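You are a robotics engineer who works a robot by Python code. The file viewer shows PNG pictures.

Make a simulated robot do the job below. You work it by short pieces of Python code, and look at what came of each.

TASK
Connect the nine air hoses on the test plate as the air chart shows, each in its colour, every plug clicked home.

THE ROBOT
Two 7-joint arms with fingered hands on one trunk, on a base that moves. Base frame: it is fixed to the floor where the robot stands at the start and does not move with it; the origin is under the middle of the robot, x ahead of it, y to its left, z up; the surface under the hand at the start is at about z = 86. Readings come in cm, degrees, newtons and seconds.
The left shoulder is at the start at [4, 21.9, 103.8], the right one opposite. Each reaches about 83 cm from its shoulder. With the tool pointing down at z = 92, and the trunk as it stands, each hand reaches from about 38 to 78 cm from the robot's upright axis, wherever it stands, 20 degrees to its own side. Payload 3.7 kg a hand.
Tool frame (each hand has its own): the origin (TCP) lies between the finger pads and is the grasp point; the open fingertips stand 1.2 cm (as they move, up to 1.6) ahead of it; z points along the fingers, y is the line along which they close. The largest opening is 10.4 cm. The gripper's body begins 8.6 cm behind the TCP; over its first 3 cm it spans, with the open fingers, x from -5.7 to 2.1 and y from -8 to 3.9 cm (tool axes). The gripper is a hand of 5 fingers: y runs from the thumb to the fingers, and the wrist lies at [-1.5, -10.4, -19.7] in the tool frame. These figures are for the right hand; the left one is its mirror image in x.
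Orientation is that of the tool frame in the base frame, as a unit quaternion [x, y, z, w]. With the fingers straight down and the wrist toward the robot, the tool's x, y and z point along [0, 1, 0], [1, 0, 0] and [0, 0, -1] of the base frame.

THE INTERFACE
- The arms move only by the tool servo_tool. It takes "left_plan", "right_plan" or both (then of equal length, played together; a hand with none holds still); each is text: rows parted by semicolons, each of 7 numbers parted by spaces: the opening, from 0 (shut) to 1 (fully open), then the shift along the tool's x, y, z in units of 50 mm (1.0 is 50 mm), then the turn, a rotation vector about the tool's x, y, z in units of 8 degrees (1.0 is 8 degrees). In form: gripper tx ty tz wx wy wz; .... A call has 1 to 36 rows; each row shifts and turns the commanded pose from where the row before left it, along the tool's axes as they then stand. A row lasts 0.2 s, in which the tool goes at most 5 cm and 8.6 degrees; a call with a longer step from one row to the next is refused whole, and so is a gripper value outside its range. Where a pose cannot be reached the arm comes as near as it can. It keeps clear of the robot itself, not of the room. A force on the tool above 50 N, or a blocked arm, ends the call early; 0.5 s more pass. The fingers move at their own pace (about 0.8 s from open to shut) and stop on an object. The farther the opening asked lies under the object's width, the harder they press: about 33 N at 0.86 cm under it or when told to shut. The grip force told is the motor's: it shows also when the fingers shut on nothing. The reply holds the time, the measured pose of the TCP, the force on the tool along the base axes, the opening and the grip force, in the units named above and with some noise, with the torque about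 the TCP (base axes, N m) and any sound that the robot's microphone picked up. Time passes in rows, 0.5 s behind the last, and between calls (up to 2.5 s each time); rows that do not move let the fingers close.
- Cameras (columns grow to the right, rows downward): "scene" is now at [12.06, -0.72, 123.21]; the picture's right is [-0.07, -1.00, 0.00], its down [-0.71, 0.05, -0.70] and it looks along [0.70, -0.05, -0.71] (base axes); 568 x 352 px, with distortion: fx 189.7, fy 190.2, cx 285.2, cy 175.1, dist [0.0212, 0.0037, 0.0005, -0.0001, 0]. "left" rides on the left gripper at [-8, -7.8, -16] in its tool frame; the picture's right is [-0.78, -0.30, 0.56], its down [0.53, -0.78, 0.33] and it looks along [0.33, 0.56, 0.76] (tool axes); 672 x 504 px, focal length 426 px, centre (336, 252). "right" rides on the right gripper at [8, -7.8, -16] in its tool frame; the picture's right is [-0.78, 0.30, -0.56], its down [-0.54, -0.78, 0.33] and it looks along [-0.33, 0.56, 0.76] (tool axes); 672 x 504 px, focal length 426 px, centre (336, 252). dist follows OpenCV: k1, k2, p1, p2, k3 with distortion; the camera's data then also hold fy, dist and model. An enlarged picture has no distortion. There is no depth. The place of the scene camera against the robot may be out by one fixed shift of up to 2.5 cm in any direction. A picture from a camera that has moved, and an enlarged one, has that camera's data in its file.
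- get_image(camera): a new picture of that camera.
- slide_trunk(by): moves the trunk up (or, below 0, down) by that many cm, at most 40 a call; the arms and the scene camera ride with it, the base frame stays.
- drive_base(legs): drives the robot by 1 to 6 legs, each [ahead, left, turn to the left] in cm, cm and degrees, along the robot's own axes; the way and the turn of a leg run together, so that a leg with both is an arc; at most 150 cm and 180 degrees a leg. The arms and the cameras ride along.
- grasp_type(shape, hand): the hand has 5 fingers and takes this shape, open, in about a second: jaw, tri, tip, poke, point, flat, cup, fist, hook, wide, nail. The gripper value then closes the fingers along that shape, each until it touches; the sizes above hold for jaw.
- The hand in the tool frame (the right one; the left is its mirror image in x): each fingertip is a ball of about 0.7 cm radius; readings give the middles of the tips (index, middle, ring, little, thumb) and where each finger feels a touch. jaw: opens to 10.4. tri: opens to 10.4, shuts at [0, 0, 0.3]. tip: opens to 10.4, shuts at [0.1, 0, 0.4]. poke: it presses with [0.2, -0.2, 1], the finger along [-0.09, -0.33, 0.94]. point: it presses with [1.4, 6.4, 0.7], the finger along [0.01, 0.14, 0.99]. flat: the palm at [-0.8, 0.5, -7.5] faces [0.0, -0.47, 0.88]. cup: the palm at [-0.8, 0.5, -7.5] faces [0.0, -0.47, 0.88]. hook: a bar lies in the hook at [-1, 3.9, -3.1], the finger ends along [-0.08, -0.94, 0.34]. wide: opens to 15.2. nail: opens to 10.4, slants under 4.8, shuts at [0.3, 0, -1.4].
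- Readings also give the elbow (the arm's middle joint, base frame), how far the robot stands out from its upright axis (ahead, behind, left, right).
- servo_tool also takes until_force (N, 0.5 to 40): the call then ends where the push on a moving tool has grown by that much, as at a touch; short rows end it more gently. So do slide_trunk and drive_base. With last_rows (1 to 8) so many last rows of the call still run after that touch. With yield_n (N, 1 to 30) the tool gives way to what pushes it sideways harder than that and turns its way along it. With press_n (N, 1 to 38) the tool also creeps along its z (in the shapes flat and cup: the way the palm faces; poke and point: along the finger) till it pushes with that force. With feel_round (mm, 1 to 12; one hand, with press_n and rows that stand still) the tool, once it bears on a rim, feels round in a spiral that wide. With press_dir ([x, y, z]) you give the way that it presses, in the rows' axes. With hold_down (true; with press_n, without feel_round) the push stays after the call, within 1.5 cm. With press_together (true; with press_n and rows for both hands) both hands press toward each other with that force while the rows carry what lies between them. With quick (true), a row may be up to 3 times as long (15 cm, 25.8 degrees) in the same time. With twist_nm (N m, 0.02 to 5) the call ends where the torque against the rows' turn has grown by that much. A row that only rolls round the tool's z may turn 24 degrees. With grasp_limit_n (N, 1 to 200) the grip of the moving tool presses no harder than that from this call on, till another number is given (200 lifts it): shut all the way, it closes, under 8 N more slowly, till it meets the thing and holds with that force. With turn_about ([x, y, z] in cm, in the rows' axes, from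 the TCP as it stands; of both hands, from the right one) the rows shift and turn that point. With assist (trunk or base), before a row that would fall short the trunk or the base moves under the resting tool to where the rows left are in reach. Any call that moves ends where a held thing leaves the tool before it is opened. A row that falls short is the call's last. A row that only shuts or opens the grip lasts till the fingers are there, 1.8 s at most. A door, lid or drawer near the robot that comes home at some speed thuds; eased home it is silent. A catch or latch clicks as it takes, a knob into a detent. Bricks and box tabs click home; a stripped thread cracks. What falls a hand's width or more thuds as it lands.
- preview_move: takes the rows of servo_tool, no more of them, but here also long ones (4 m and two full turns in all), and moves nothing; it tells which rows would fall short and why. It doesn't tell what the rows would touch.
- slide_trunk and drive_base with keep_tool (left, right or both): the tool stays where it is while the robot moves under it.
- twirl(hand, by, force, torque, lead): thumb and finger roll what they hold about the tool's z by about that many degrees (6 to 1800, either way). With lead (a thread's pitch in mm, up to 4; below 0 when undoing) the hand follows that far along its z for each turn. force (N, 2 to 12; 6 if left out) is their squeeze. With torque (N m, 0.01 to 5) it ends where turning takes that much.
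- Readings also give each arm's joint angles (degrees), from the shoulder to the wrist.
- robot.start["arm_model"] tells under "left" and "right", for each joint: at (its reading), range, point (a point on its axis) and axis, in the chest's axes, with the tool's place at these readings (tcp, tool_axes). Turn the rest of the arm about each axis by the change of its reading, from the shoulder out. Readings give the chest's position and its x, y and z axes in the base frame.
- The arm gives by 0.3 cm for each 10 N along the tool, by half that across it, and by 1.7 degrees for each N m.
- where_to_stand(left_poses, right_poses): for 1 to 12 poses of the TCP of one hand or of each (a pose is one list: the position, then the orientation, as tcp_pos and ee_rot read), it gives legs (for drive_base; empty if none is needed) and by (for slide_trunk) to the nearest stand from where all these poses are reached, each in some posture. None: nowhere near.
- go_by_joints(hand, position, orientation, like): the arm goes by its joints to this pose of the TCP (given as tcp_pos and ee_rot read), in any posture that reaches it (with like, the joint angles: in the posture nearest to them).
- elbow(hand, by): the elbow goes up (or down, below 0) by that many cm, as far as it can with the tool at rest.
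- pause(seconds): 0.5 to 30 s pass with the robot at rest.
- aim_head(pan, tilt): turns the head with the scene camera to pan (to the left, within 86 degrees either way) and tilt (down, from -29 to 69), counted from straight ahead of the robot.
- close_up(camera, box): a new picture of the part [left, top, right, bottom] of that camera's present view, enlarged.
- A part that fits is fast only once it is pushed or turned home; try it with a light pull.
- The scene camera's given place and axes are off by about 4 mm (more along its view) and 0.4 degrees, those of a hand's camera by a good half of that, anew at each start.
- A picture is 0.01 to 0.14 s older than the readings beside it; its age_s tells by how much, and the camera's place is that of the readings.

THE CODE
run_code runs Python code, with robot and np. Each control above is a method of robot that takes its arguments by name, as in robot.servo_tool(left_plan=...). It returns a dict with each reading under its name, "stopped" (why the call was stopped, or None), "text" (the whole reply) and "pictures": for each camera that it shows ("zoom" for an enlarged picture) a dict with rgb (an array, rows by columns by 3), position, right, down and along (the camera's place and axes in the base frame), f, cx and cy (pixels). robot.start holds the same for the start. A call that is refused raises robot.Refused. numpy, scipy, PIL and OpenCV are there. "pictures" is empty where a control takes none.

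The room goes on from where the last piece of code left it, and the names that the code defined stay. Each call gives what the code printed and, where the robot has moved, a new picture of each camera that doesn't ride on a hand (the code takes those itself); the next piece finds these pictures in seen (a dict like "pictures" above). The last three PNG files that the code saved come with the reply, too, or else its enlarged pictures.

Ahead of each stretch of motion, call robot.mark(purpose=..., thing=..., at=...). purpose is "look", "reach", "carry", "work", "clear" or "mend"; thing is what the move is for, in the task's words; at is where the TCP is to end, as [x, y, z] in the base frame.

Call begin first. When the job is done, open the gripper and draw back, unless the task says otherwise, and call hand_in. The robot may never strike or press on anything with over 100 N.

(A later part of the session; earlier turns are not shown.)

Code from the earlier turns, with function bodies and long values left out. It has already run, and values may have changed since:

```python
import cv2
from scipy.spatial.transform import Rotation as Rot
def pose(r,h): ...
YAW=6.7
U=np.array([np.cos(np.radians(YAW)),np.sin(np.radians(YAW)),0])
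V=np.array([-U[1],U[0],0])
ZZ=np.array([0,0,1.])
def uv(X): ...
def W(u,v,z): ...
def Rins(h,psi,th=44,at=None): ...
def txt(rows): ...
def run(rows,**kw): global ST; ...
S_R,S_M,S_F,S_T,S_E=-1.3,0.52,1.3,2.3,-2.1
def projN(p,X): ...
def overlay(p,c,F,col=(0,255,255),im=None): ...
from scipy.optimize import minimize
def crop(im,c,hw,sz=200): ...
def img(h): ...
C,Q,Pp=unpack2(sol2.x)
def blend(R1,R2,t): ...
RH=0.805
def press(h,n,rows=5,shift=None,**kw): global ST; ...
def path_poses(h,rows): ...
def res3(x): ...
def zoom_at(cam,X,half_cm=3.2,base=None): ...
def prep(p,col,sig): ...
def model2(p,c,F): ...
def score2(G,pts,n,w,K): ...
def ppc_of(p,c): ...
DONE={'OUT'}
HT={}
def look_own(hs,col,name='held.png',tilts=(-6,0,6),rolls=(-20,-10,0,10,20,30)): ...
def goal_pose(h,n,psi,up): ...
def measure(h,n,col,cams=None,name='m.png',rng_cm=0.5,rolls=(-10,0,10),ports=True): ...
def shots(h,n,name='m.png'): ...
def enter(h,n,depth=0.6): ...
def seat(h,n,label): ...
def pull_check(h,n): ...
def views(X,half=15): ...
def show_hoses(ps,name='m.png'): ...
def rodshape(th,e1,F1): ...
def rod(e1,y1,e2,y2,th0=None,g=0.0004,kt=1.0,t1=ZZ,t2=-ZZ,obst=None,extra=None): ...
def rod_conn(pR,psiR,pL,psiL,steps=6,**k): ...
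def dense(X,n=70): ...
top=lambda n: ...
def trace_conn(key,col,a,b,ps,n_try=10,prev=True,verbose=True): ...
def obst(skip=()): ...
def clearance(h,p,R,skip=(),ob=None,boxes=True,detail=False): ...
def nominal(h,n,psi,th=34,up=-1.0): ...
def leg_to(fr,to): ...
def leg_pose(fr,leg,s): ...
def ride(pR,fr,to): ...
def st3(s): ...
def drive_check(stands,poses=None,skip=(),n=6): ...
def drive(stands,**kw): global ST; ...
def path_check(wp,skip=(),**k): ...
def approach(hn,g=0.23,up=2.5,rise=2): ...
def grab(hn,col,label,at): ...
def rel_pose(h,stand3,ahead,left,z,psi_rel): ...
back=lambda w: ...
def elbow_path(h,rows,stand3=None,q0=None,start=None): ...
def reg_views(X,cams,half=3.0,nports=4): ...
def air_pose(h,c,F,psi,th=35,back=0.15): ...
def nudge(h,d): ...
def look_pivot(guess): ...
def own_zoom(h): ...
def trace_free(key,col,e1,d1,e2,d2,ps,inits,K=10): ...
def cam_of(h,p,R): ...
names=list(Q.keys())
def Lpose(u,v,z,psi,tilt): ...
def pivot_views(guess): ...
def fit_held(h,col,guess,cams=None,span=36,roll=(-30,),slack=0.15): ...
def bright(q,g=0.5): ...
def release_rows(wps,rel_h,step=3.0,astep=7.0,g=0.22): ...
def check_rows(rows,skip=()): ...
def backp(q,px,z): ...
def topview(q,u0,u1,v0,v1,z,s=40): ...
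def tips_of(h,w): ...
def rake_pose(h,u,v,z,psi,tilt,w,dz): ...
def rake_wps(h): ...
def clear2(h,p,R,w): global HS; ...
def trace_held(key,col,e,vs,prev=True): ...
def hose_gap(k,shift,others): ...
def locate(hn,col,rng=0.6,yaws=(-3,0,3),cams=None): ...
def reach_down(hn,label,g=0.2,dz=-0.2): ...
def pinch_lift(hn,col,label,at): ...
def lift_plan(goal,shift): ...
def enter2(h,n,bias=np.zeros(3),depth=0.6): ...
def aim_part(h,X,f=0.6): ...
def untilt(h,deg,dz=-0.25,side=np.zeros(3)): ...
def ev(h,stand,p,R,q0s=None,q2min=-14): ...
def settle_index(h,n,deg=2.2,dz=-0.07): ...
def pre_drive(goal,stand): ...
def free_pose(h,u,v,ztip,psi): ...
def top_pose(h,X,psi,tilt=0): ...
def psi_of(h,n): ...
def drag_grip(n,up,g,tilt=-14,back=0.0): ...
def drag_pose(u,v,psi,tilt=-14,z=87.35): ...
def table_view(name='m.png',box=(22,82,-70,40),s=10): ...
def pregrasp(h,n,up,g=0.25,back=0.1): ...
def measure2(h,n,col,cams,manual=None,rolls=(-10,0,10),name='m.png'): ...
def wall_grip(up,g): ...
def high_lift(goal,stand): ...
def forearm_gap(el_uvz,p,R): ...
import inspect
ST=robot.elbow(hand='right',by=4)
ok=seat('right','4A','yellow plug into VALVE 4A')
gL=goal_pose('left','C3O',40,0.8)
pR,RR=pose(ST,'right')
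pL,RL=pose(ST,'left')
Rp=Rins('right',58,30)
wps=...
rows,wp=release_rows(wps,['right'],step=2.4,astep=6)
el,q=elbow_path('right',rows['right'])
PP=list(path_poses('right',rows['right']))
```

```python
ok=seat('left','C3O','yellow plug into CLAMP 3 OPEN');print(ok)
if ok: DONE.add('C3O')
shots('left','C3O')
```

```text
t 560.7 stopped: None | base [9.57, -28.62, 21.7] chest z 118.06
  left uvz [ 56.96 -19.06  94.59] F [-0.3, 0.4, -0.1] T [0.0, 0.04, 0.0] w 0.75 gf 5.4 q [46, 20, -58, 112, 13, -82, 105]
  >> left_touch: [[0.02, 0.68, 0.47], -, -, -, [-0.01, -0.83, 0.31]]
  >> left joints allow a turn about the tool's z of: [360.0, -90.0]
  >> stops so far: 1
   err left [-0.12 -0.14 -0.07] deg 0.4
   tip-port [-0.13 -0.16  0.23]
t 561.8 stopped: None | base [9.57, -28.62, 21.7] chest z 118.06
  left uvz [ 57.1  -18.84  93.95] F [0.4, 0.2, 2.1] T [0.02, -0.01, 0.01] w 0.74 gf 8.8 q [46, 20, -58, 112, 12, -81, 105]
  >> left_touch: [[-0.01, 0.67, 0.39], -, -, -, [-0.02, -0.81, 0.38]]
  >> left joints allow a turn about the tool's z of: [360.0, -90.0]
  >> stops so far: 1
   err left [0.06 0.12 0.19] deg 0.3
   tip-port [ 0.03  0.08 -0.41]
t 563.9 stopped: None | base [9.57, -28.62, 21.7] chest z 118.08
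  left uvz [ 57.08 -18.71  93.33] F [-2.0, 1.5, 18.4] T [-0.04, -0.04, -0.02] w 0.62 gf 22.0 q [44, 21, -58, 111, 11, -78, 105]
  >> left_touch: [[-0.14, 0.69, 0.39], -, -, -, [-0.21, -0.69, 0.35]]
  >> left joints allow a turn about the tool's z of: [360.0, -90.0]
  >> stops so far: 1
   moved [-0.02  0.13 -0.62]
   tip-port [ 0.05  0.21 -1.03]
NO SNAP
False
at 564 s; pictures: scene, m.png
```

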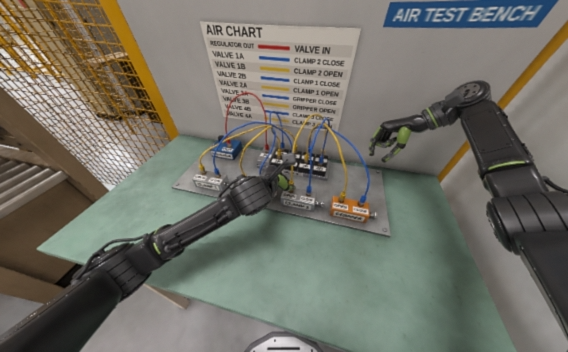

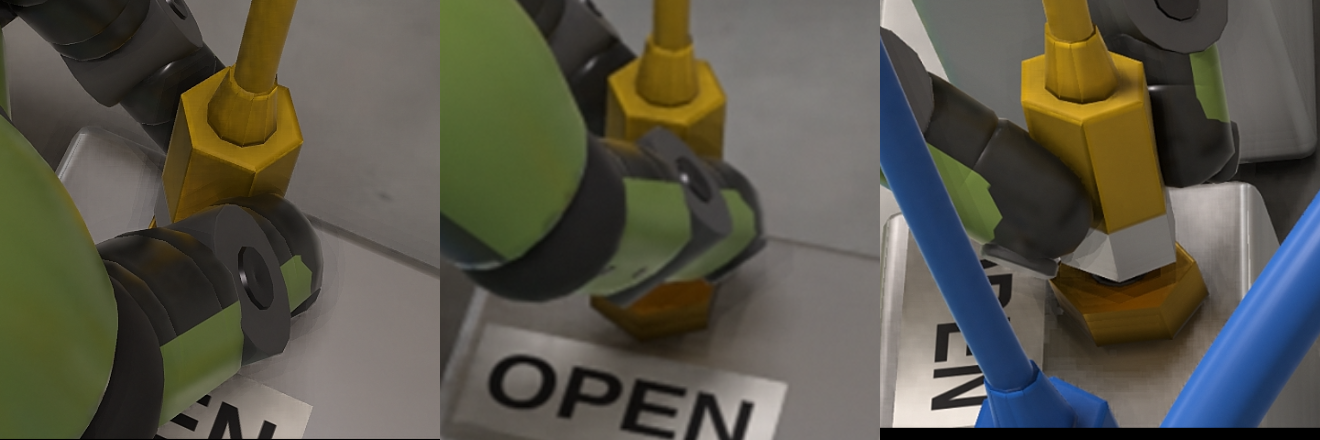

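```python
measure('left','C3O','y',rolls=(-20,-10,0,10));
p,R=pose(ST,'left');c,F=HT['left'];print('centre-port',uv(p+R@c-Q['C3O']),'F',uv(np.array(ST['left_force'])))
for n in ('C3C','C2O','C2C'): print(n,uv(Q[n]))
```

```text
left ['left:0 0.00', 'scene:0 0.00', 'right:0 0.00'] [4.5, 3.9, 7.4] theta 48 side -5 | n-off plug 0.36 tips [0.35 0.35] | along -0.02 y 0.19 roll -22 | axis [-0.15  0.04 -0.99] tip-port [-0.07  0.32 -0.6 ]
centre-port [0.28 0.24 1.67] F [-1.81  1.72 18.4 ]
C3C [ 57.17 -24.71  91.62]
C2O [57.17 -3.57 91.62]
C2C [57.19 -9.19 91.62]
at 564 s; pictures: m.png
```

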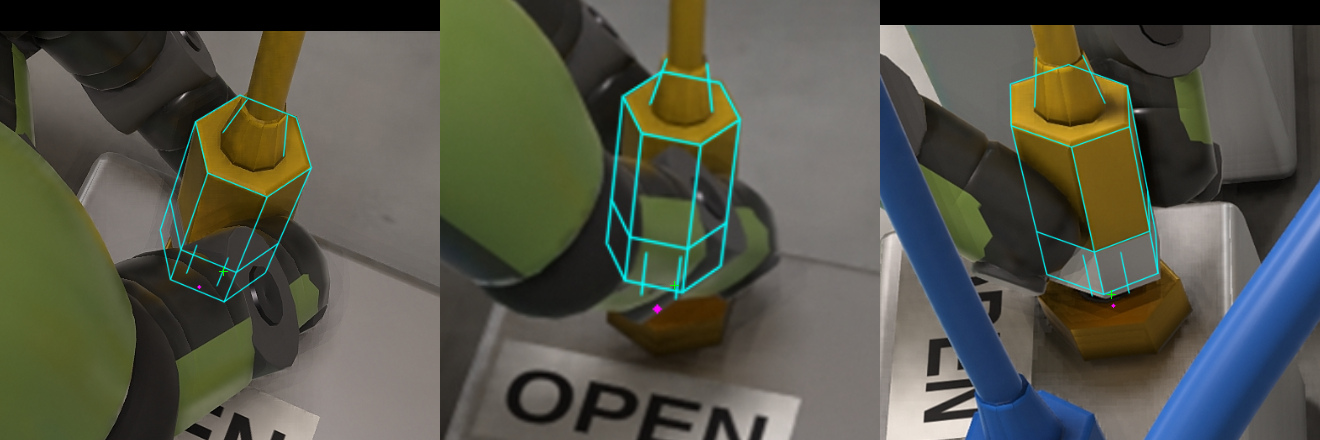

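```python
robot.mark(purpose='work',thing='yellow plug into CLAMP 3 OPEN',at=(pose(ST,'left')[0]-0.4*ZZ-0.3*U).round(1).tolist())
press('left',23,8,shift=-0.3*U+0.08*V,grasp_limit_n=23)
if 'snap' in ST['text']:
    f=pull_check('left','yellow plug in CLAMP 3 OPEN');print(f)
    if f<-2: DONE.add('C3O')
shots('left','C3O')
```

```text
t 565.7 stopped: None | base [9.58, -28.62, 21.7] chest z 118.08
  left uvz [ 56.81 -18.74  92.8 ] F [0.4, 2.3, 21.0] T [0.01, -0.14, 0.0] w 0.67 gf 23.1 q [44, 21, -59, 112, 10, -78, 106]
  >> left_touch: [[-0.07, 0.59, 0.39], -, -, -, [-0.47, -0.65, 0.24]]
  >> left joints allow a turn about the tool's z of: [360.0, -90.0]
  >> heard: snap
  >> stops so far: 1
   moved [-0.27 -0.03 -0.53]
t 566.8 stopped: None | base [9.58, -28.62, 21.7] chest z 117.96
  left uvz [ 56.86 -18.73  93.17] F [1.0, 1.3, -7.0] T [0.05, -0.05, 0.03] w 0.57 gf 23.0 q [44, 20, -58, 112, 11, -80, 105]
  >> left_touch: [[-0.1, 0.58, 0.41], -, -, -, [-0.17, -0.73, 0.24]]
  >> left joints allow a turn about the tool's z of: [360.0, -90.0]
  >> stops so far: 1
   pull 7.0 N, rose 0.37
-7.0
at 567 s; pictures: scene, m.png
```

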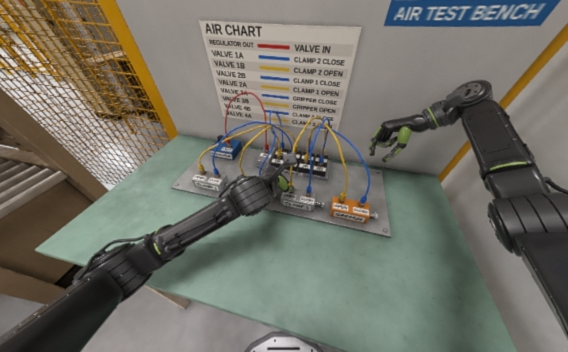

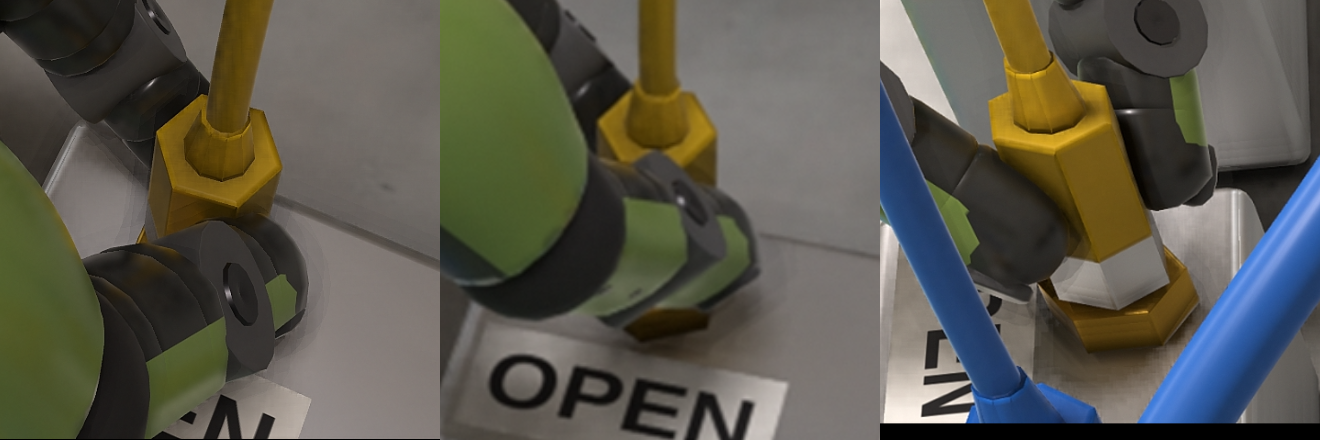

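```python
pR,RR=pose(ST,'right');pL,RL=pose(ST,'left')
print(uv(RL[:,2]))
wps={'left':[(W(50,-15.5,98.5),RL,0.3),(W(41,-10,104),RL,0.6)],
     'right':[(W(66.5,-47,106),RR,0.35),(W(61,-50,112),RR,0.6)]}
rows,wp=release_rows(wps,['left'],step=3.0,astep=6)
check_rows(rows,skip=('C3O',))
el,q=elbow_path('right',rows['right']);print(el.round(0),q.round(0),uv(np.array(ST['right_elbow'])))
el,q=elbow_path('left',rows['left']);print(el[-1].round(0),q.round(0))
```

```text
[ 0.41 -0.5  -0.77]
11 rows left hand would fall short: row 9, 10, 11 (row 9: joint 4 at its end (1 is at the shoulder); short by 0.9 cm and 0.0 degrees; the last pose is in reach with the trunk moved by -15.0 cm; with assist the robot looks for a place from which the rows are in reach)
left clear [0.3, 0.3, 1.6, 2.3, 3.5, 5.6, 6.9, 7.9, 9.5, 11.0, 11.8]
right clear [4.7, 4.7, 4.8, 5.5, 6.4, 7.4, 8.6, 9.9, 11.1, 12.0, 12.4]
elbow -68.0
hand gap 28.0
[[ 45. -61. 110.]
 [ 45. -61. 110.]
 [ 45. -61. 110.]
 [ 44. -62. 110.]
 [ 44. -63. 110.]
 [ 43. -64. 111.]
 [ 43. -65. 111.]
 [ 42. -66. 111.]
 [ 42. -67. 111.]
 [ 41. -68. 111.]
 [ 41. -68. 111.]] [  66.   51.  -21.   70.  100. -109.  -12.] [ 44.53 -60.81 109.61]
[18. 15. 99.] [  41.   36.  -34.  144.   37. -104.  101.]
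at 567 s; pictures: scene
```

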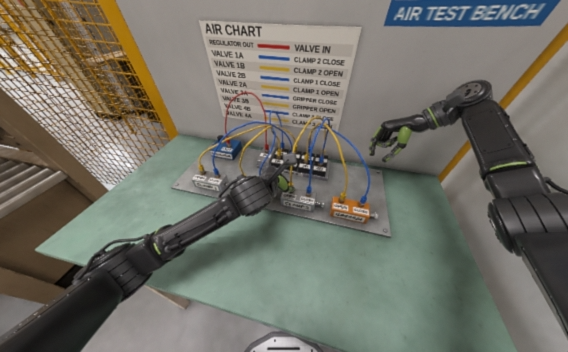

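```python
wps={'left':[(W(50.5,-16.5,97.5),RL,0.3),(W(43,-17,100),RL,0.6)],
     'right':[(W(67,-46.5,106),RR,0.35),(W(62.5,-48.5,112),RR,0.6)]}
rows,wp=release_rows(wps,['left'],step=3.0,astep=6)
check_rows(rows,skip=('C3O',))
el,q=elbow_path('left',rows['left']);print(el[-1].round(0),q.round(0))
```

```text
9 rows left hand would fall short: row 9 (row 9: joint 4 at its end (1 is at the shoulder); short by 0.3 cm and 0.0 degrees; the last pose is in reach with the trunk moved by 5.0 cm; with assist the robot looks for a place from which the rows are in reach)
left clear [0.3, 0.3, 1.6, 2.6, 4.2, 6.4, 8.8, 10.8, 11.8]
right clear [4.7, 4.7, 4.8, 5.5, 6.4, 7.7, 9.4, 10.6, 11.2]
elbow -66.4
hand gap 28.0
[20. 11. 97.] [  41.   27.  -56.  144.   13. -104.  110.]
at 567 s; pictures: scene
```

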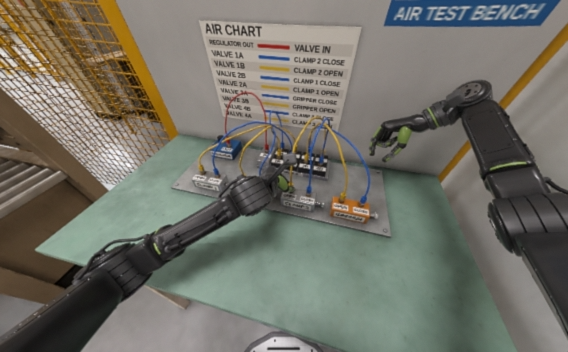

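```python
wps={'left':[(W(51,-16.5,97.3),RL,0.3),(W(44.5,-16.5,99),RL,0.6)],
     'right':[(W(67,-46.5,106),RR,0.35),(W(62.5,-48.5,112),RR,0.6)]}
rows,wp=release_rows(wps,['left'],step=3.0,astep=6)
r=robot.preview_move(**{h+'_plan':txt(v) for h,v in rows.items()});print(r['text'][:200])
if 'every row is in reach' in r['text']:
    robot.mark(purpose='clear',thing='yellow plug in CLAMP 3 OPEN',at=wps['left'][-1][0].round(1).tolist())
    run(rows)
    from PIL import Image
    z=robot.close_up(camera='scene',box=[160,80,400,240])['pictures']['zoom'];Image.fromarray(np.asarray(z['rgb'])).save('f1.png')
    Image.fromarray(np.asarray(img('left')['rgb'])).save('f2.png');Image.fromarray(np.asarray(img('right')['rgb'])).save('f3.png')
```

```text
every row is in reach
left fingertips at the last pose, as now bent (base frame): [[47.0, -10.6, 98.4], [42.8, -8.1, 102.5], [41.4, -7.1, 102.0], [40.3, -6.4, 101.7], [45.5, -12.2, 98.6]]
right finger
t 569.2 stopped: None | base [9.58, -28.62, 21.7] chest z 117.95
  left uvz [ 44.45 -16.5   98.74] F [0.6, 0.3, -0.7] T [-0.01, 0.0, 0.03] w 5.95 gf 0.2 q [41, 30, -55, 142, 15, -100, 110]
  right uvz [ 62.49 -48.5  111.99] F [0.4, 1.2, -0.4] T [-0.02, -0.05, -0.03] w 6.23 gf 0.1 q [70, 49, -27, 67, 101, -106, -12]
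  >> left joints allow a turn about the tool's z of: [360.0, -50.0]
  >> right joints allow a turn about the tool's z of: [150.0, -30.0]
  >> stops so far: 1
at 569 s; pictures: scene, f1.png, f2.png, f3.png
```

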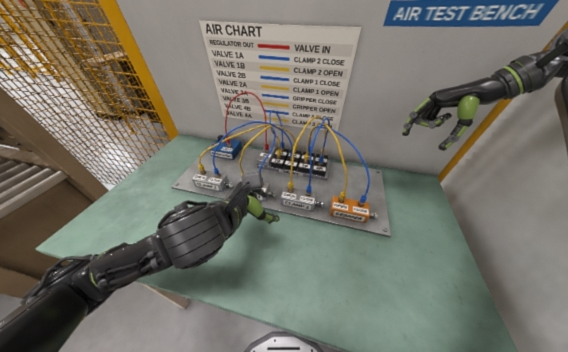

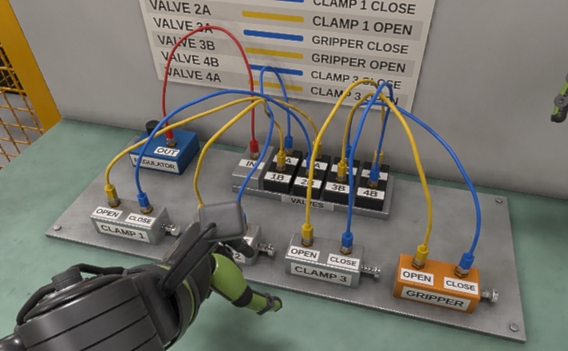

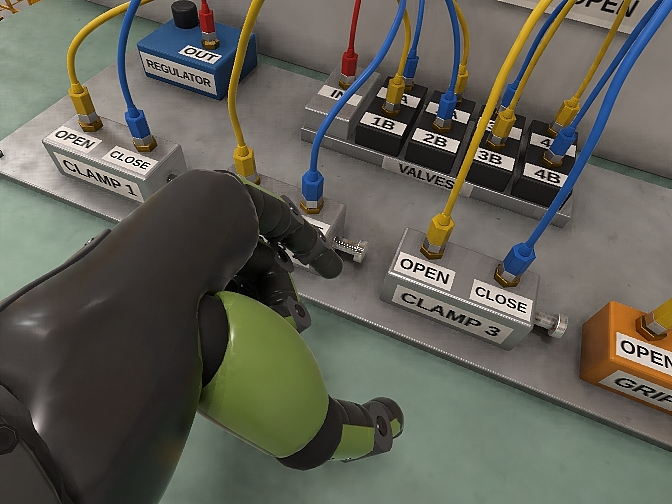

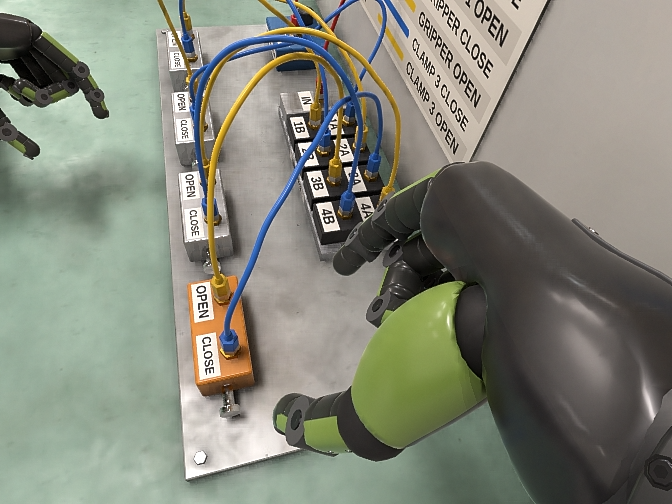

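```python
bs={k:img(k) for k in ('left','right','scene')}
T=[]
for n in names:
    k='right' if n in ('GO','GC') else 'left'
    if n in ('GO','GC'): k='scene'
    q=zoom_at(k,Q[n]+1.0*ZZ,2.4,bs[k])
    if q is None: print('no',n);continue
    t=crop(np.asarray(q['rgb']),projN(q,Q[n]+ZZ),2.4*ppc_of(q,Q[n]),260).copy()
    cv2.putText(t,n,(5,22),0,0.7,(255,255,255),2);T.append(t)
while len(T)%6: T.append(np.zeros_like(T[0]))
Image.fromarray(np.vstack([np.hstack(T[i:i+6]) for i in range(0,len(T),6)])).save('g1.png')
z=robot.close_up(camera='scene',box=[190,15,370,135])['pictures']['zoom'];Image.fromarray(np.asarray(z['rgb'])).resize((1136,757)).save('g2.png')
z=robot.close_up(camera='scene',box=[215,85,375,215])['pictures']['zoom'];im=Image.fromarray(np.asarray(z['rgb']));im.resize((im.width*2,im.height*2),Image.LANCZOS).save('g3.png')
print(len(DONE),sorted(DONE))
```

```text
18 ['1A', '1B', '2A', '2B', '3A', '3B', '4A', '4B', 'C1C', 'C1O', 'C2C', 'C2O', 'C3C', 'C3O', 'GC', 'GO', 'IN', 'OUT']
at 569 s; pictures: g1.png, g2.png, g3.png
```

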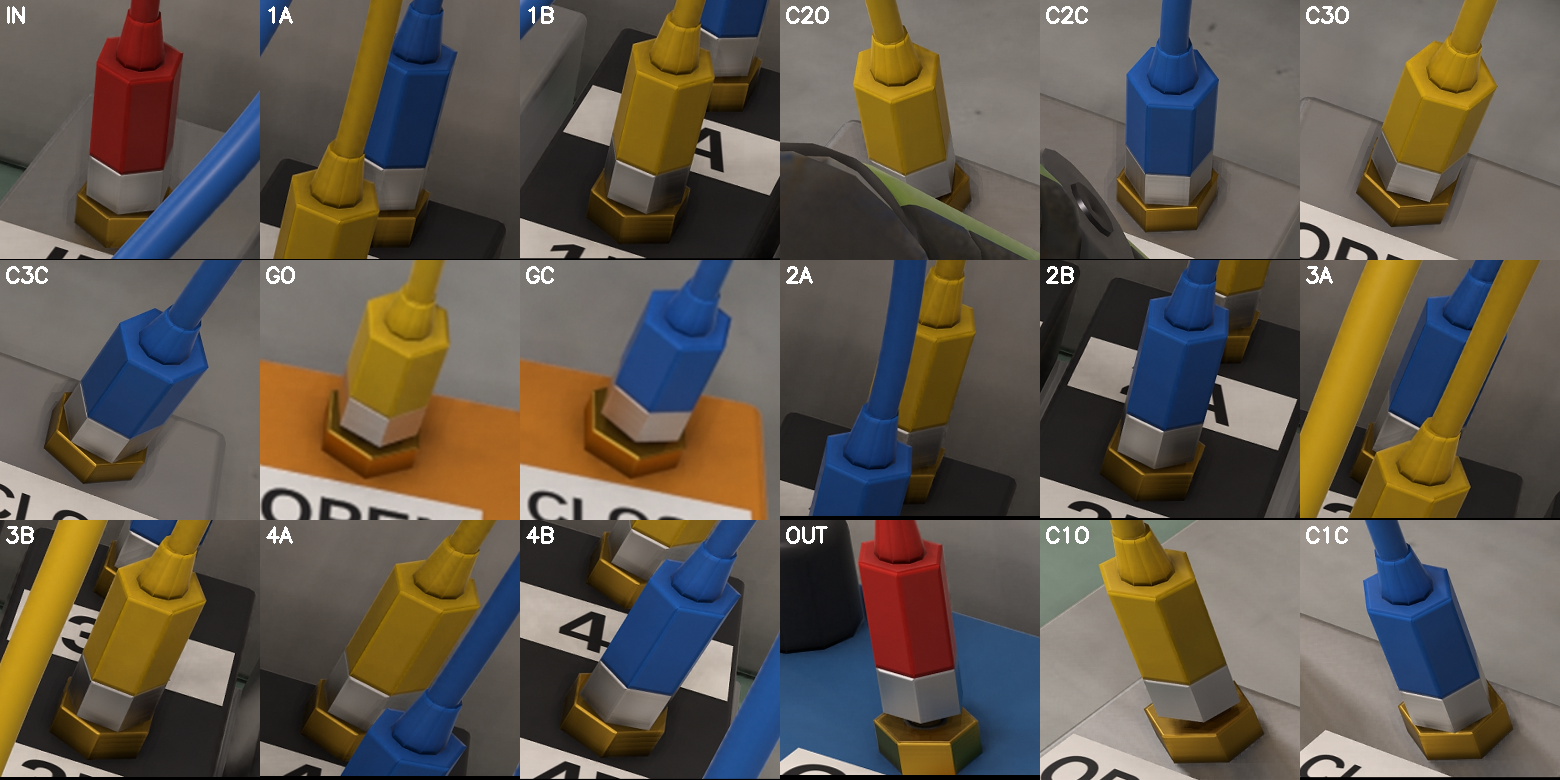

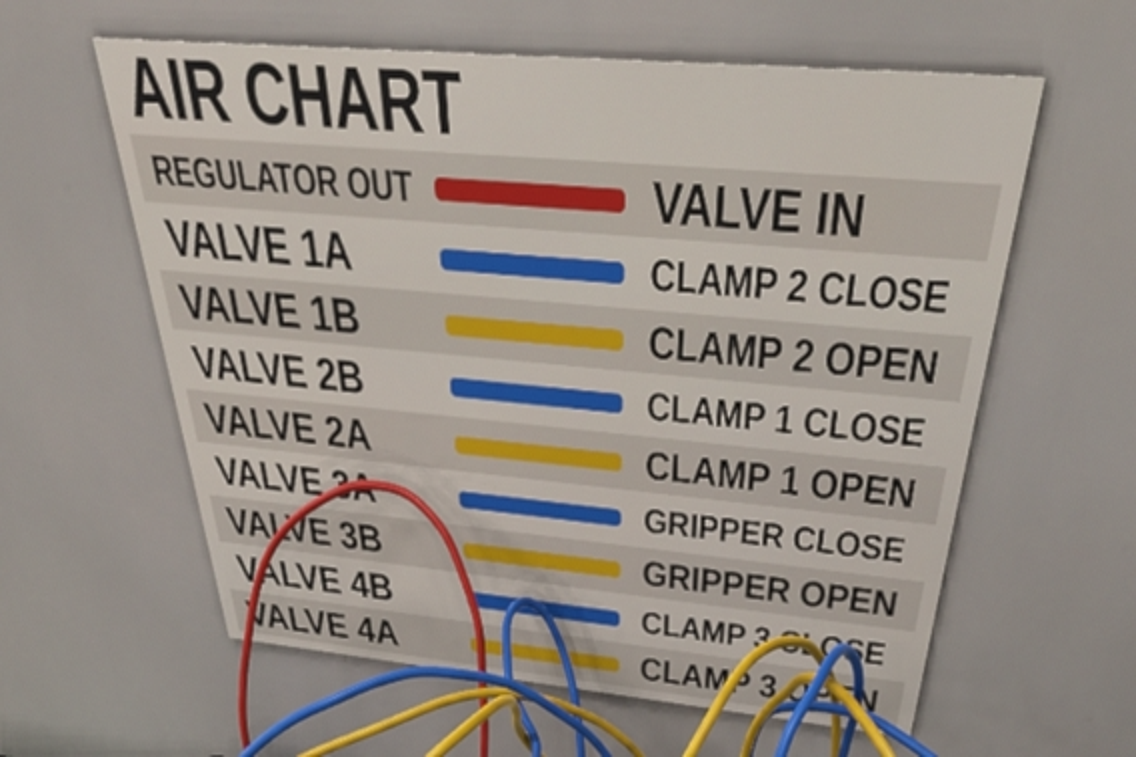

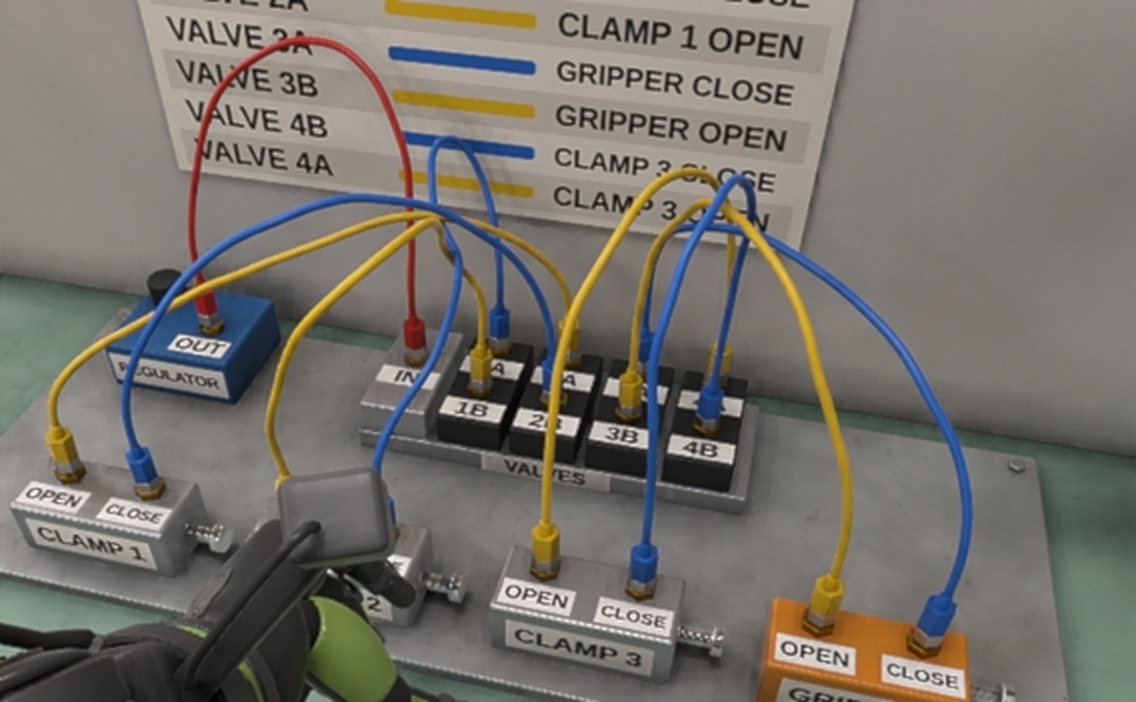

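```python
T=[]
for k in ('left','scene','right'):
    for n in ('OUT','C1O','C1C','GO','GC'):
        q=zoom_at(k,Q[n]+0.6*ZZ,1.8,bs[k])
        if q is None: t=np.zeros((310,310,3),np.uint8)
        else: t=crop(np.asarray(q['rgb']),projN(q,Q[n]+0.6*ZZ),1.8*ppc_of(q,Q[n]),310).copy()
        cv2.putText(t,n+' '+k,(5,22),0,0.7,(255,255,255),2);T.append(t)
Image.fromarray(np.vstack([np.hstack(T[i:i+5]) for i in range(0,len(T),5)])).save('g1.png')
print(S_T)
```

```text
2.3
at 569 s; pictures: g1.png
```

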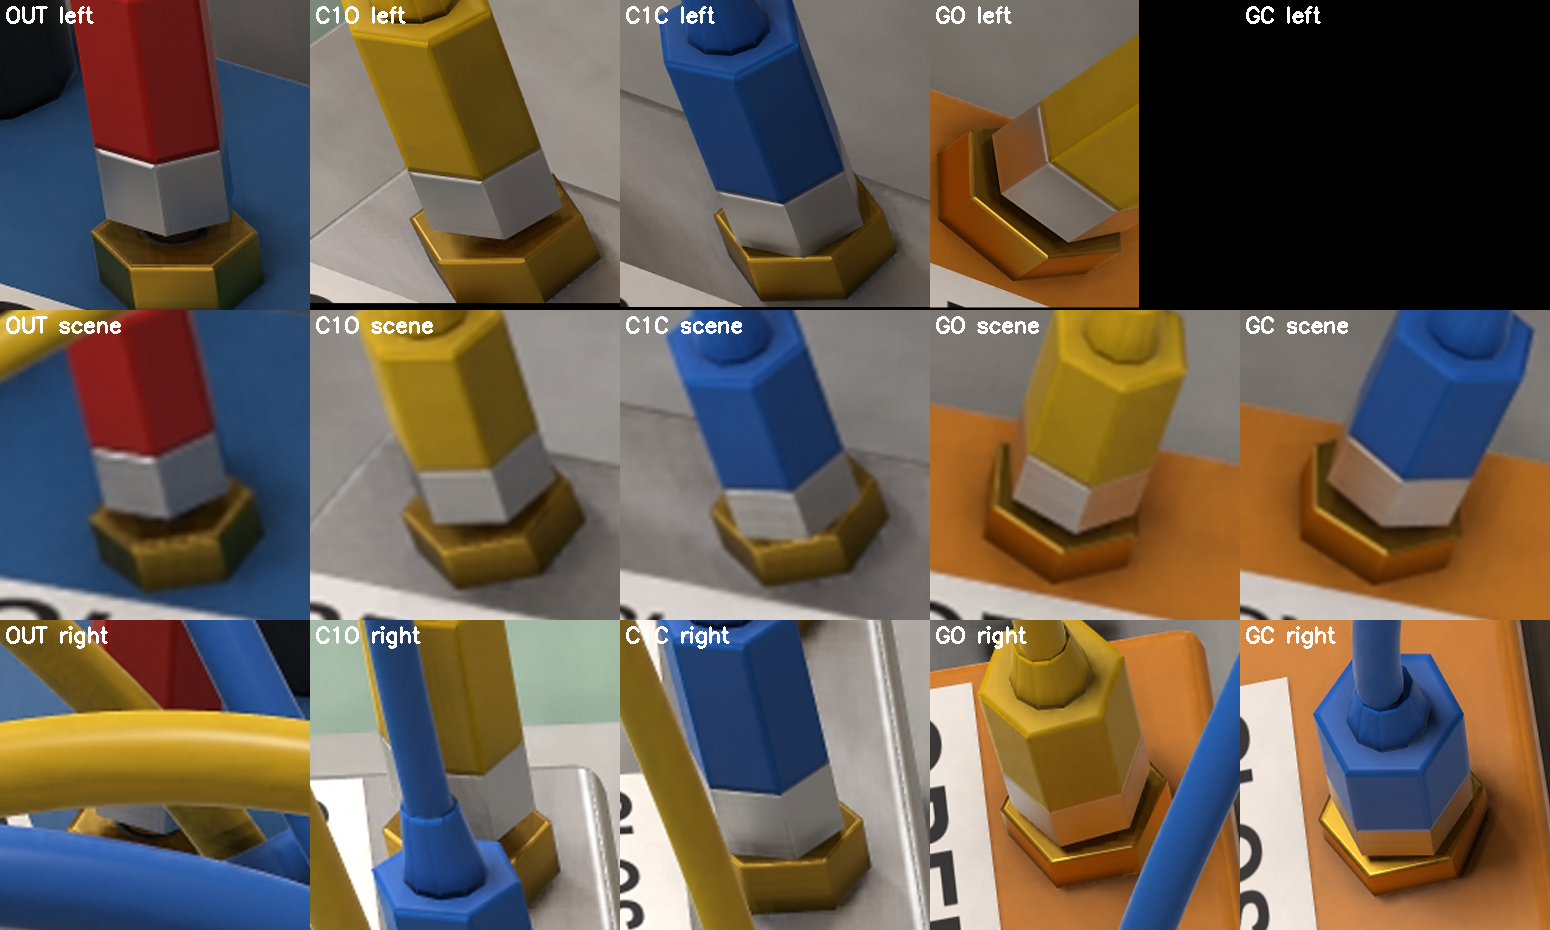

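```python
import os, types
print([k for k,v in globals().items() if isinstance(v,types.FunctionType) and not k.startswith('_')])
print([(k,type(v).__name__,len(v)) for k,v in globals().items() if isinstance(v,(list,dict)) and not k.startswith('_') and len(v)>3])
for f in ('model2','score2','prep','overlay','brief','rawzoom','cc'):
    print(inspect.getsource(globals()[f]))
print(sorted([(round(os.path.getmtime(f)),f) for f in os.listdir('.')])[-80:])
for n in names: print(n,uv(Q[n]))
```

```text
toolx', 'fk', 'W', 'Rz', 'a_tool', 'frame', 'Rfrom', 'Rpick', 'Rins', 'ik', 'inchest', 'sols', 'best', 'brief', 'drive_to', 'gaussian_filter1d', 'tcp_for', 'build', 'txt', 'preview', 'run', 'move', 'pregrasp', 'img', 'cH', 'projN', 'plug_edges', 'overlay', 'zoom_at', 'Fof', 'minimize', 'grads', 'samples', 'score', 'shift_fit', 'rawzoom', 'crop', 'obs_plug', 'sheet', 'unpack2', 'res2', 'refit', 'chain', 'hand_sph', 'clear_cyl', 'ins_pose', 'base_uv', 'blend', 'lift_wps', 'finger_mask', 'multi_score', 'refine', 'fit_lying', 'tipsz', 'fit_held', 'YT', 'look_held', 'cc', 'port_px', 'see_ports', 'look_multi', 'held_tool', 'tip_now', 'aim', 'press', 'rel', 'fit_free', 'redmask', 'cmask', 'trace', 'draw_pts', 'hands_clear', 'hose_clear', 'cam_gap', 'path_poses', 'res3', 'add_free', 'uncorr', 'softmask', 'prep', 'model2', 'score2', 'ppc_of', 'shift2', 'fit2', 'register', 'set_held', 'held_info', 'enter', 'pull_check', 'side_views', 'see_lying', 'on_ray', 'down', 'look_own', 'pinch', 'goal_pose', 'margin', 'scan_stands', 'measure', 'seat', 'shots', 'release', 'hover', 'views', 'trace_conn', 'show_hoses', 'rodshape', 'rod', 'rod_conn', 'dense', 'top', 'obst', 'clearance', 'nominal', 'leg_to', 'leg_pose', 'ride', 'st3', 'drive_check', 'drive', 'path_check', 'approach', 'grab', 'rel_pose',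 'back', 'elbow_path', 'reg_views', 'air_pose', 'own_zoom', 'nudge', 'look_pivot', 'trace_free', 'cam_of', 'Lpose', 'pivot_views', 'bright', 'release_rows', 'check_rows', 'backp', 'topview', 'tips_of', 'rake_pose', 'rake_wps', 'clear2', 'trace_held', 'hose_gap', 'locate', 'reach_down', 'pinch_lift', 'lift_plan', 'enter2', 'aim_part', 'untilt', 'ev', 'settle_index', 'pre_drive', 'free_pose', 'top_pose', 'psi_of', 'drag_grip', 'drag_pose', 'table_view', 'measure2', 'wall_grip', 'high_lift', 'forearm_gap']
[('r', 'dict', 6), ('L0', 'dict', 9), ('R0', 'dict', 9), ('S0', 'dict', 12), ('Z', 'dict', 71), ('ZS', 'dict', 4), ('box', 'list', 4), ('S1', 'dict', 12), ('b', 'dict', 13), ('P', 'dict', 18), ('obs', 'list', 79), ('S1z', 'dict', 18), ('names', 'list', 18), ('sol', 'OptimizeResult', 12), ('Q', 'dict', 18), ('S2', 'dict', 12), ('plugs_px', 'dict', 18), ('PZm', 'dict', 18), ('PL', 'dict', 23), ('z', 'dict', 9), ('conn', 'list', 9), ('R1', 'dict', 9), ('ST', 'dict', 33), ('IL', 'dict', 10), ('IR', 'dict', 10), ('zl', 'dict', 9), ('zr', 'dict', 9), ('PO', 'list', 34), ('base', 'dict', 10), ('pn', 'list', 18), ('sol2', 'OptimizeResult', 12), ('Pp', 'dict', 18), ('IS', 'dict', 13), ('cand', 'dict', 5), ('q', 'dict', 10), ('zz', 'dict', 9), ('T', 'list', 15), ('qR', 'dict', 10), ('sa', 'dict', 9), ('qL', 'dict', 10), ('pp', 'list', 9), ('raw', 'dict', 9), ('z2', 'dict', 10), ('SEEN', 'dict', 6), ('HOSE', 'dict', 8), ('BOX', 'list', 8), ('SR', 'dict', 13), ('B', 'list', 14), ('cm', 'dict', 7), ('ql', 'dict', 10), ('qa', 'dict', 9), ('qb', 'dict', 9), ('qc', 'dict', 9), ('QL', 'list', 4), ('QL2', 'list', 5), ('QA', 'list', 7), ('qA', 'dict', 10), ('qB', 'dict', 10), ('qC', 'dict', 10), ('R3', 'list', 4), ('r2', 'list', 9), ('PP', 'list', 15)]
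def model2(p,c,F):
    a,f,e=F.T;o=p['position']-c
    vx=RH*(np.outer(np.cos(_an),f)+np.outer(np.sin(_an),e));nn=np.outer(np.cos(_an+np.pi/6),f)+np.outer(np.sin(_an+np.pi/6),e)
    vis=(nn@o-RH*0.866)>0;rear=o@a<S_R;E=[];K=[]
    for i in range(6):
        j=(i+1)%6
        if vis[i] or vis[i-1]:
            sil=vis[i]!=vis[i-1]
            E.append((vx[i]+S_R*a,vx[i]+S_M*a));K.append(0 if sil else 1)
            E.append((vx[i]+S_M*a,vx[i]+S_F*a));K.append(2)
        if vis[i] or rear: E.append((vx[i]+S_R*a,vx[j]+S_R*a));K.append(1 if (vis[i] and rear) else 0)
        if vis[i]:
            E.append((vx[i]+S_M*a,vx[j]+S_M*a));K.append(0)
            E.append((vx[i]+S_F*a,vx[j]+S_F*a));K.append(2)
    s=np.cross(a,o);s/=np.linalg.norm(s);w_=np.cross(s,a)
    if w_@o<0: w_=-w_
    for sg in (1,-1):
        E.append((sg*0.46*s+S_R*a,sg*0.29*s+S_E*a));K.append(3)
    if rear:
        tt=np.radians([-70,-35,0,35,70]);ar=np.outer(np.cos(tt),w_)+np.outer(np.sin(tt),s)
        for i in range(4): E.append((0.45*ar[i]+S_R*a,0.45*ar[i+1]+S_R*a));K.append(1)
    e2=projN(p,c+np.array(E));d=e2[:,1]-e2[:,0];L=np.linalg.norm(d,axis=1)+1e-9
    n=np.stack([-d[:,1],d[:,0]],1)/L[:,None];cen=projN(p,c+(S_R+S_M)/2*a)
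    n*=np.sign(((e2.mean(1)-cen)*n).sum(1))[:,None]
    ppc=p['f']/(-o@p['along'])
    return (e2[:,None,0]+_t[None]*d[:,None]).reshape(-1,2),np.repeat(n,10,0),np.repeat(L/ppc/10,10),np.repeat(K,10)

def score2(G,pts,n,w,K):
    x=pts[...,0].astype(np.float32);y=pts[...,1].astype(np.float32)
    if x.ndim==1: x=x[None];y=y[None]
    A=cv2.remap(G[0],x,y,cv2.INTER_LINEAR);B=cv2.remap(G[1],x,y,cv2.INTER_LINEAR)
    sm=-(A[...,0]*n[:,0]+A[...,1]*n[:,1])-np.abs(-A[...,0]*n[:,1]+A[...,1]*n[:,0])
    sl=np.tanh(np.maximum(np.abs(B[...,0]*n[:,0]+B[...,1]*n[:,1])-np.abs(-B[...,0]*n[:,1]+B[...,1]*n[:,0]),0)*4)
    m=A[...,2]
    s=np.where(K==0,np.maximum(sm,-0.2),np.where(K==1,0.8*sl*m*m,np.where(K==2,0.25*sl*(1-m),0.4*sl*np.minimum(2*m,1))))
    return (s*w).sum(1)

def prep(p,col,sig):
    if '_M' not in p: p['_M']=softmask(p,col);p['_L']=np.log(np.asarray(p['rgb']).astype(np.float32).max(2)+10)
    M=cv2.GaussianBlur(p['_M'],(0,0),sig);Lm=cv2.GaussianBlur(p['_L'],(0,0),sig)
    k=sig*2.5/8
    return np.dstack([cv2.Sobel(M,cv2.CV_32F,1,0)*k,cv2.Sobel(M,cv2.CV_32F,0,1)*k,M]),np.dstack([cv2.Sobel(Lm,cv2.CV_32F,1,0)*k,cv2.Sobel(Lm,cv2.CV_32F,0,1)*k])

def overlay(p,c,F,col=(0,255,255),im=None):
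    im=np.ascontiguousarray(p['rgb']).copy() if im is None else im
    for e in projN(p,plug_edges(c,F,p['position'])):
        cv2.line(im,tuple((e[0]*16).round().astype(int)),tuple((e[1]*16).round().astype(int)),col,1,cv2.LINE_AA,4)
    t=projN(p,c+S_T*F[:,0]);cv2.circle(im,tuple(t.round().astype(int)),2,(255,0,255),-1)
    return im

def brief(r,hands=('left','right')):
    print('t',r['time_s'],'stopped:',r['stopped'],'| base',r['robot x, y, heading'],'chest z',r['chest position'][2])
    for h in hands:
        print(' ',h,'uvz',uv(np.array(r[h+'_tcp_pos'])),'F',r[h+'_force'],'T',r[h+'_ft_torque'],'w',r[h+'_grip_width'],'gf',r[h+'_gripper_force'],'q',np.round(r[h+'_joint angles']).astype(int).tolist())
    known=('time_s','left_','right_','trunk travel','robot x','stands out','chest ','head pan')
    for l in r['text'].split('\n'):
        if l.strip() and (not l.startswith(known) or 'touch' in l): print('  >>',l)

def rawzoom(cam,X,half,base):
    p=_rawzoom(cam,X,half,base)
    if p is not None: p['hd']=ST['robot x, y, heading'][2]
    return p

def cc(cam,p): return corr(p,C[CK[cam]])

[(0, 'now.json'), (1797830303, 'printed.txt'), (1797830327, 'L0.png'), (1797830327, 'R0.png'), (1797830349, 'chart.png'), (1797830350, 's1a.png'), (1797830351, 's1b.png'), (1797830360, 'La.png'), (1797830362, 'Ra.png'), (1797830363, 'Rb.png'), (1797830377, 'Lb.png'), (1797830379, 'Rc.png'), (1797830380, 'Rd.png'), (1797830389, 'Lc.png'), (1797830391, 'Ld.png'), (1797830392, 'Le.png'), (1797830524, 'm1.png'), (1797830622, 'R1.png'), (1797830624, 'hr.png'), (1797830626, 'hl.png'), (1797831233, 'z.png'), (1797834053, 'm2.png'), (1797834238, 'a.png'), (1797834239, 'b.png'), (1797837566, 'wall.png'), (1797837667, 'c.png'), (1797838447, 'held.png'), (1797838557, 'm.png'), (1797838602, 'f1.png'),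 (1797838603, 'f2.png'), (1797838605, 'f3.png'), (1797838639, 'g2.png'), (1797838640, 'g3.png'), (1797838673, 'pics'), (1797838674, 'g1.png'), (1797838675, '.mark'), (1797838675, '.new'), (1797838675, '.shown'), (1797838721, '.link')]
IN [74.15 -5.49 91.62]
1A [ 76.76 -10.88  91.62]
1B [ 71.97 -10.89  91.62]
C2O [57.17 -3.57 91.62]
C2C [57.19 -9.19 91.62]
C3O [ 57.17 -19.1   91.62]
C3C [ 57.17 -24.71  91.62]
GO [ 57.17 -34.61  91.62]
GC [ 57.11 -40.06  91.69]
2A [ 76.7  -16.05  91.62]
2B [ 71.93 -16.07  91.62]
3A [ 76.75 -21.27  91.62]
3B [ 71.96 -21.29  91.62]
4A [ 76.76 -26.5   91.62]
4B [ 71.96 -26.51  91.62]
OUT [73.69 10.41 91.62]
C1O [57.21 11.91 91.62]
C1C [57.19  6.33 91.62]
at 569 s; pictures: none, as the robot has not moved
```

```python
print(RH,S_R,S_M,S_F,S_E,S_T)
COL={n:('r' if n in('IN','OUT') else 'b' if n in ('1A','C2C','2B','C1C','3A','GC','4B','C3C') else 'y') for n in names}
def seg_score(Gc,e2):
    d=e2[:,1]-e2[:,0];L=np.linalg.norm(d,axis=1)+1e-9;nn=np.stack([-d[:,1],d[:,0]],1)/L[:,None]
    t=np.linspace(0.1,0.9,9)[None,:,None];pts=(e2[:,None,0]+t*d[:,None]).astype(np.float32)
    gx=cv2.remap(Gc[0],pts[...,0],pts[...,1],cv2.INTER_LINEAR);gy=cv2.remap(Gc[1],pts[...,0],pts[...,1],cv2.INTER_LINEAR)
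    a=np.linalg.norm(gx*nn[:,0,None,None]+gy*nn[:,1,None,None],axis=2);b=np.linalg.norm(-gx*nn[:,1,None,None]+gy*nn[:,0,None,None],axis=2)
    return (np.tanh(np.maximum(a-b,0)*2.5).mean(1)*L).sum()
def cgrad(q,sig):
    Lm=cv2.GaussianBlur(np.log(np.asarray(q['rgb']).astype(np.float32)+12),(0,0),sig);k=sig*2.5/8
    return cv2.Sobel(Lm,cv2.CV_32F,1,0)*k,cv2.Sobel(Lm,cv2.CV_32F,0,1)*k
def brass_edges(X,ang,cam,RB=1.0,HB=0.5):
    an=np.radians(ang+np.arange(6)*60);vx=RB*np.stack([np.cos(an),np.sin(an),0*an],1);nn=np.stack([np.cos(an+np.pi/6),np.sin(an+np.pi/6),0*an],1)
    vis=(nn@(cam-X)-RB*0.866)>0;E=[]
    for i in range(6):
        j=(i+1)%6
        if vis[i]: E+=[(vx[i],vx[j]),(vx[i]-HB*ZZ,vx[j]-HB*ZZ)]
        if vis[i] or vis[i-1]: E.append((vx[i],vx[i]-HB*ZZ))
    return X+np.array(E)
def fit_brass(q,n,RB=1.0,HB=0.5,free=False):
    ppc=ppc_of(q,Q[n]);Gs={s:cgrad(q,max(s*ppc,0.8)) for s in (0.05,0.02)}
    def X_(x): return Q[n]+q['right']*x[0]+q['down']*x[1]
    def cost(x,G): return -seg_score(G,projN(q,brass_edges(X_(x),x[2],q['position'],*(x[3:5] if free else (RB,HB)))))/ppc
    c0=[(cost([a,b,an,RB,HB],Gs[0.05]),[a,b,an]) for a in np.arange(-0.4,0.41,0.1) for b in np.arange(-0.4,0.41,0.1) for an in (YAW,YAW+30)]
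    c0.sort(key=lambda t:t[0]);out=[]
    for _,x in c0[:4]:
        x=np.r_[x,RB,HB] if free else np.array(x)
        for s in (0.05,0.02):
            o=minimize(cost,x,args=(Gs[s],),method='Nelder-Mead',options=dict(initial_simplex=np.vstack([x,x+np.diag([s,s,3,s,s][:len(x)])]),xatol=3e-3,fatol=1e-3));x=o.x
        out.append((o.fun,x))
    f,x=min(out,key=lambda t:t[0]);return X_(x),x,-f
for n in ('OUT','C1O','C1C','C3O','C2C','1B'):
    q=zoom_at('left',Q[n]+1.0*ZZ,2.6,bs['left']);X,x,s=fit_brass(q,n,free=True);print(n,x.round(2),round(s,1))
```

```text
0.805 -1.3 0.52 1.3 -2.1 2.3
OUT [0.13 0.25 5.66 0.94 0.64] 6.4
C1O [0.08 0.15 7.24 0.94 0.67] 6.4
C1C [0.07 0.11 6.45 0.95 0.69] 6.0
C3O [-0.04  0.06  7.12  0.96  0.7 ] 6.0
C2C [-0.    0.1   5.97  0.95  0.65] 5.9
1B [0.02 0.18 6.2  0.95 0.62] 5.7
at 569 s; pictures: 1862_zoom.png, 1863_zoom.png, 1864_zoom.png
```

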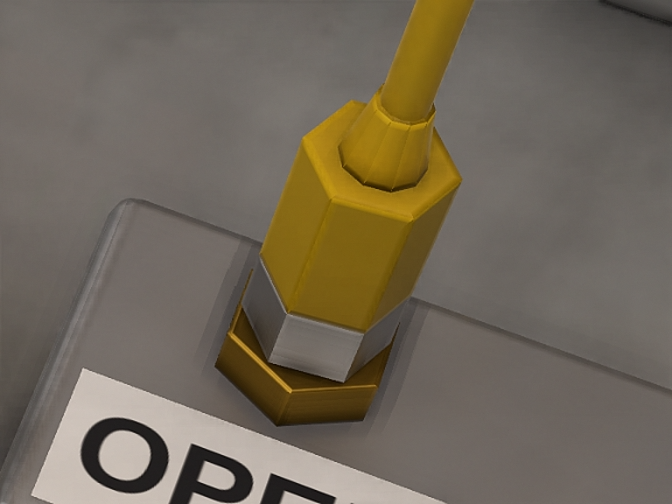

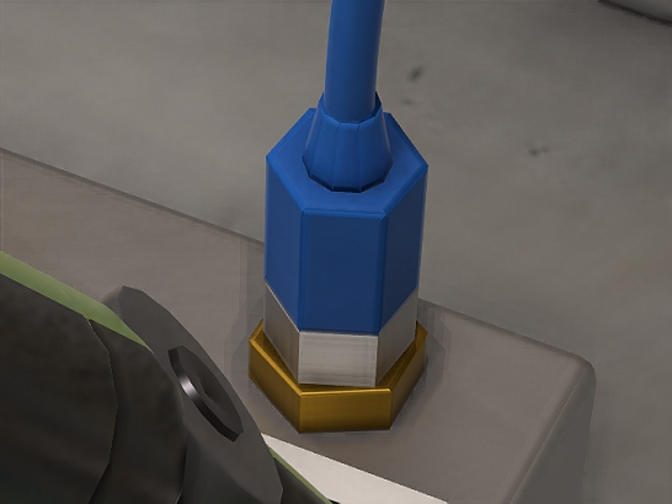

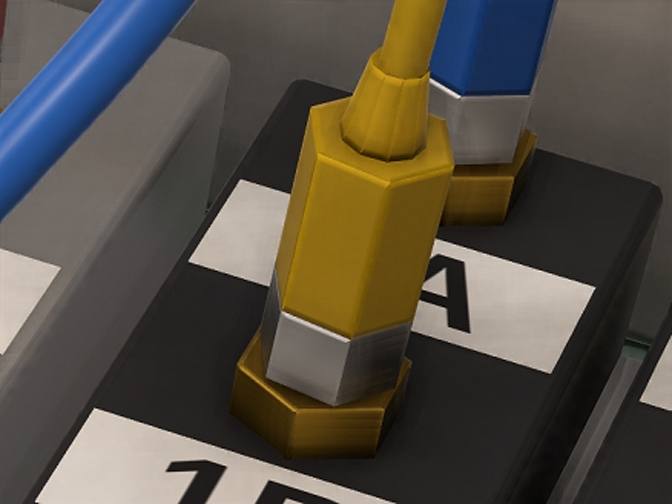

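```python
def plug_gap(n,k,base=None):
    q=zoom_at(k,Q[n]+1.2*ZZ,2.8,base)
    if q is None: return None
    X,x,sb=fit_brass(q,n,0.95,0.66);ppc=ppc_of(q,Q[n]);F0=np.stack([-ZZ,U,np.cross(-ZZ,U)],1)
    def pz(y):
        F=F0@Rot.from_euler('yzx',[y[1],y[2],y[3]],degrees=True).as_matrix();return X-0.3*ZZ-F[:,0]*(y[0]+0.3+S_F),F
    GG={s:prep(q,COL[n],max(s*ppc,0.8)) for s in (0.06,0.02)}
    def cost(y,G): return -score2(G,*model2(q,*pz(y)))[0]+0.004*(y[1]**2+y[2]**2)
    c0=sorted([(cost([g,0,0,r],GG[0.06]),[g,0,0,r]) for g in np.arange(-0.2,0.7,0.1) for r in range(0,60,8)],key=lambda t:t[0]);out=[]
    for _,y in c0[:3]:
        y=np.array(y,float)
        for s in (0.06,0.02):
            o=minimize(cost,y,args=(GG[s],),method='Nelder-Mead',options=dict(initial_simplex=np.vstack([y,y+np.diag([s,2,2,3])]),xatol=3e-3,fatol=1e-3));y=o.x
        out.append((o.fun,y))
    f,y=min(out,key=lambda t:t[0]);c,F=pz(y);im=overlay(q,c,F)
    for e in projN(q,brass_edges(X,x[2],q['position'],0.95,0.66)): cv2.line(im,tuple(e[0].round().astype(int)),tuple(e[1].round().astype(int)),(255,0,255),1,cv2.LINE_AA)
    t=crop(im,projN(q,X+1.1*ZZ),2.5*ppc,260).copy();cv2.putText(t,'%s %s %.2f'%(n,k[0],y[0]),(5,22),0,0.7,(255,255,255),2)
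    return dict(gap=y[0],axis=uv(F[:,0]),F=F,roll=y[3]%60,sb=sb,sp=-f,t=t)
T=[];GAP={}
for n in names:
    for k in ('left','scene','right'):
        r=plug_gap(n,k,bs[k])
        if r is None: continue
        if r['sb']>3.5 and r['sp']>5.5:
            print(n,k,'gap %.2f'%r['gap'],r['axis'],'roll %.0f'%r['roll'],'sb %.1f sp %.1f'%(r['sb'],r['sp']));T.append(r['t']);GAP[n,k]=r
while len(T)%6: T.append(np.zeros_like(T[0]))
Image.fromarray(np.vstack([np.hstack(T[i:i+6]) for i in range(0,len(T),6)])).save('g1.png')
```

```text
1B left gap 0.16 [ 0.08  0.05 -1.  ] roll 8 sb 5.4 sp 5.8
2B left gap 0.17 [ 0.08 -0.06 -1.  ] roll 21 sb 5.8 sp 5.6
3A right gap 0.14 [ 0.01  0.04 -1.  ] roll 25 sb 6.2 sp 6.1
3B left gap 0.10 [ 0.08 -0.02 -1.  ] roll 9 sb 5.7 sp 6.0
4B left gap 0.11 [ 0.07 -0.02 -1.  ] roll 45 sb 5.9 sp 6.2
C1O left gap 0.12 [-0.08 -0.01 -1.  ] roll 39 sb 6.4 sp 6.8
C1C right gap 0.15 [ 0.05  0.09 -0.99] roll 51 sb 4.1 sp 5.5
at 569 s; pictures: g1.png
```

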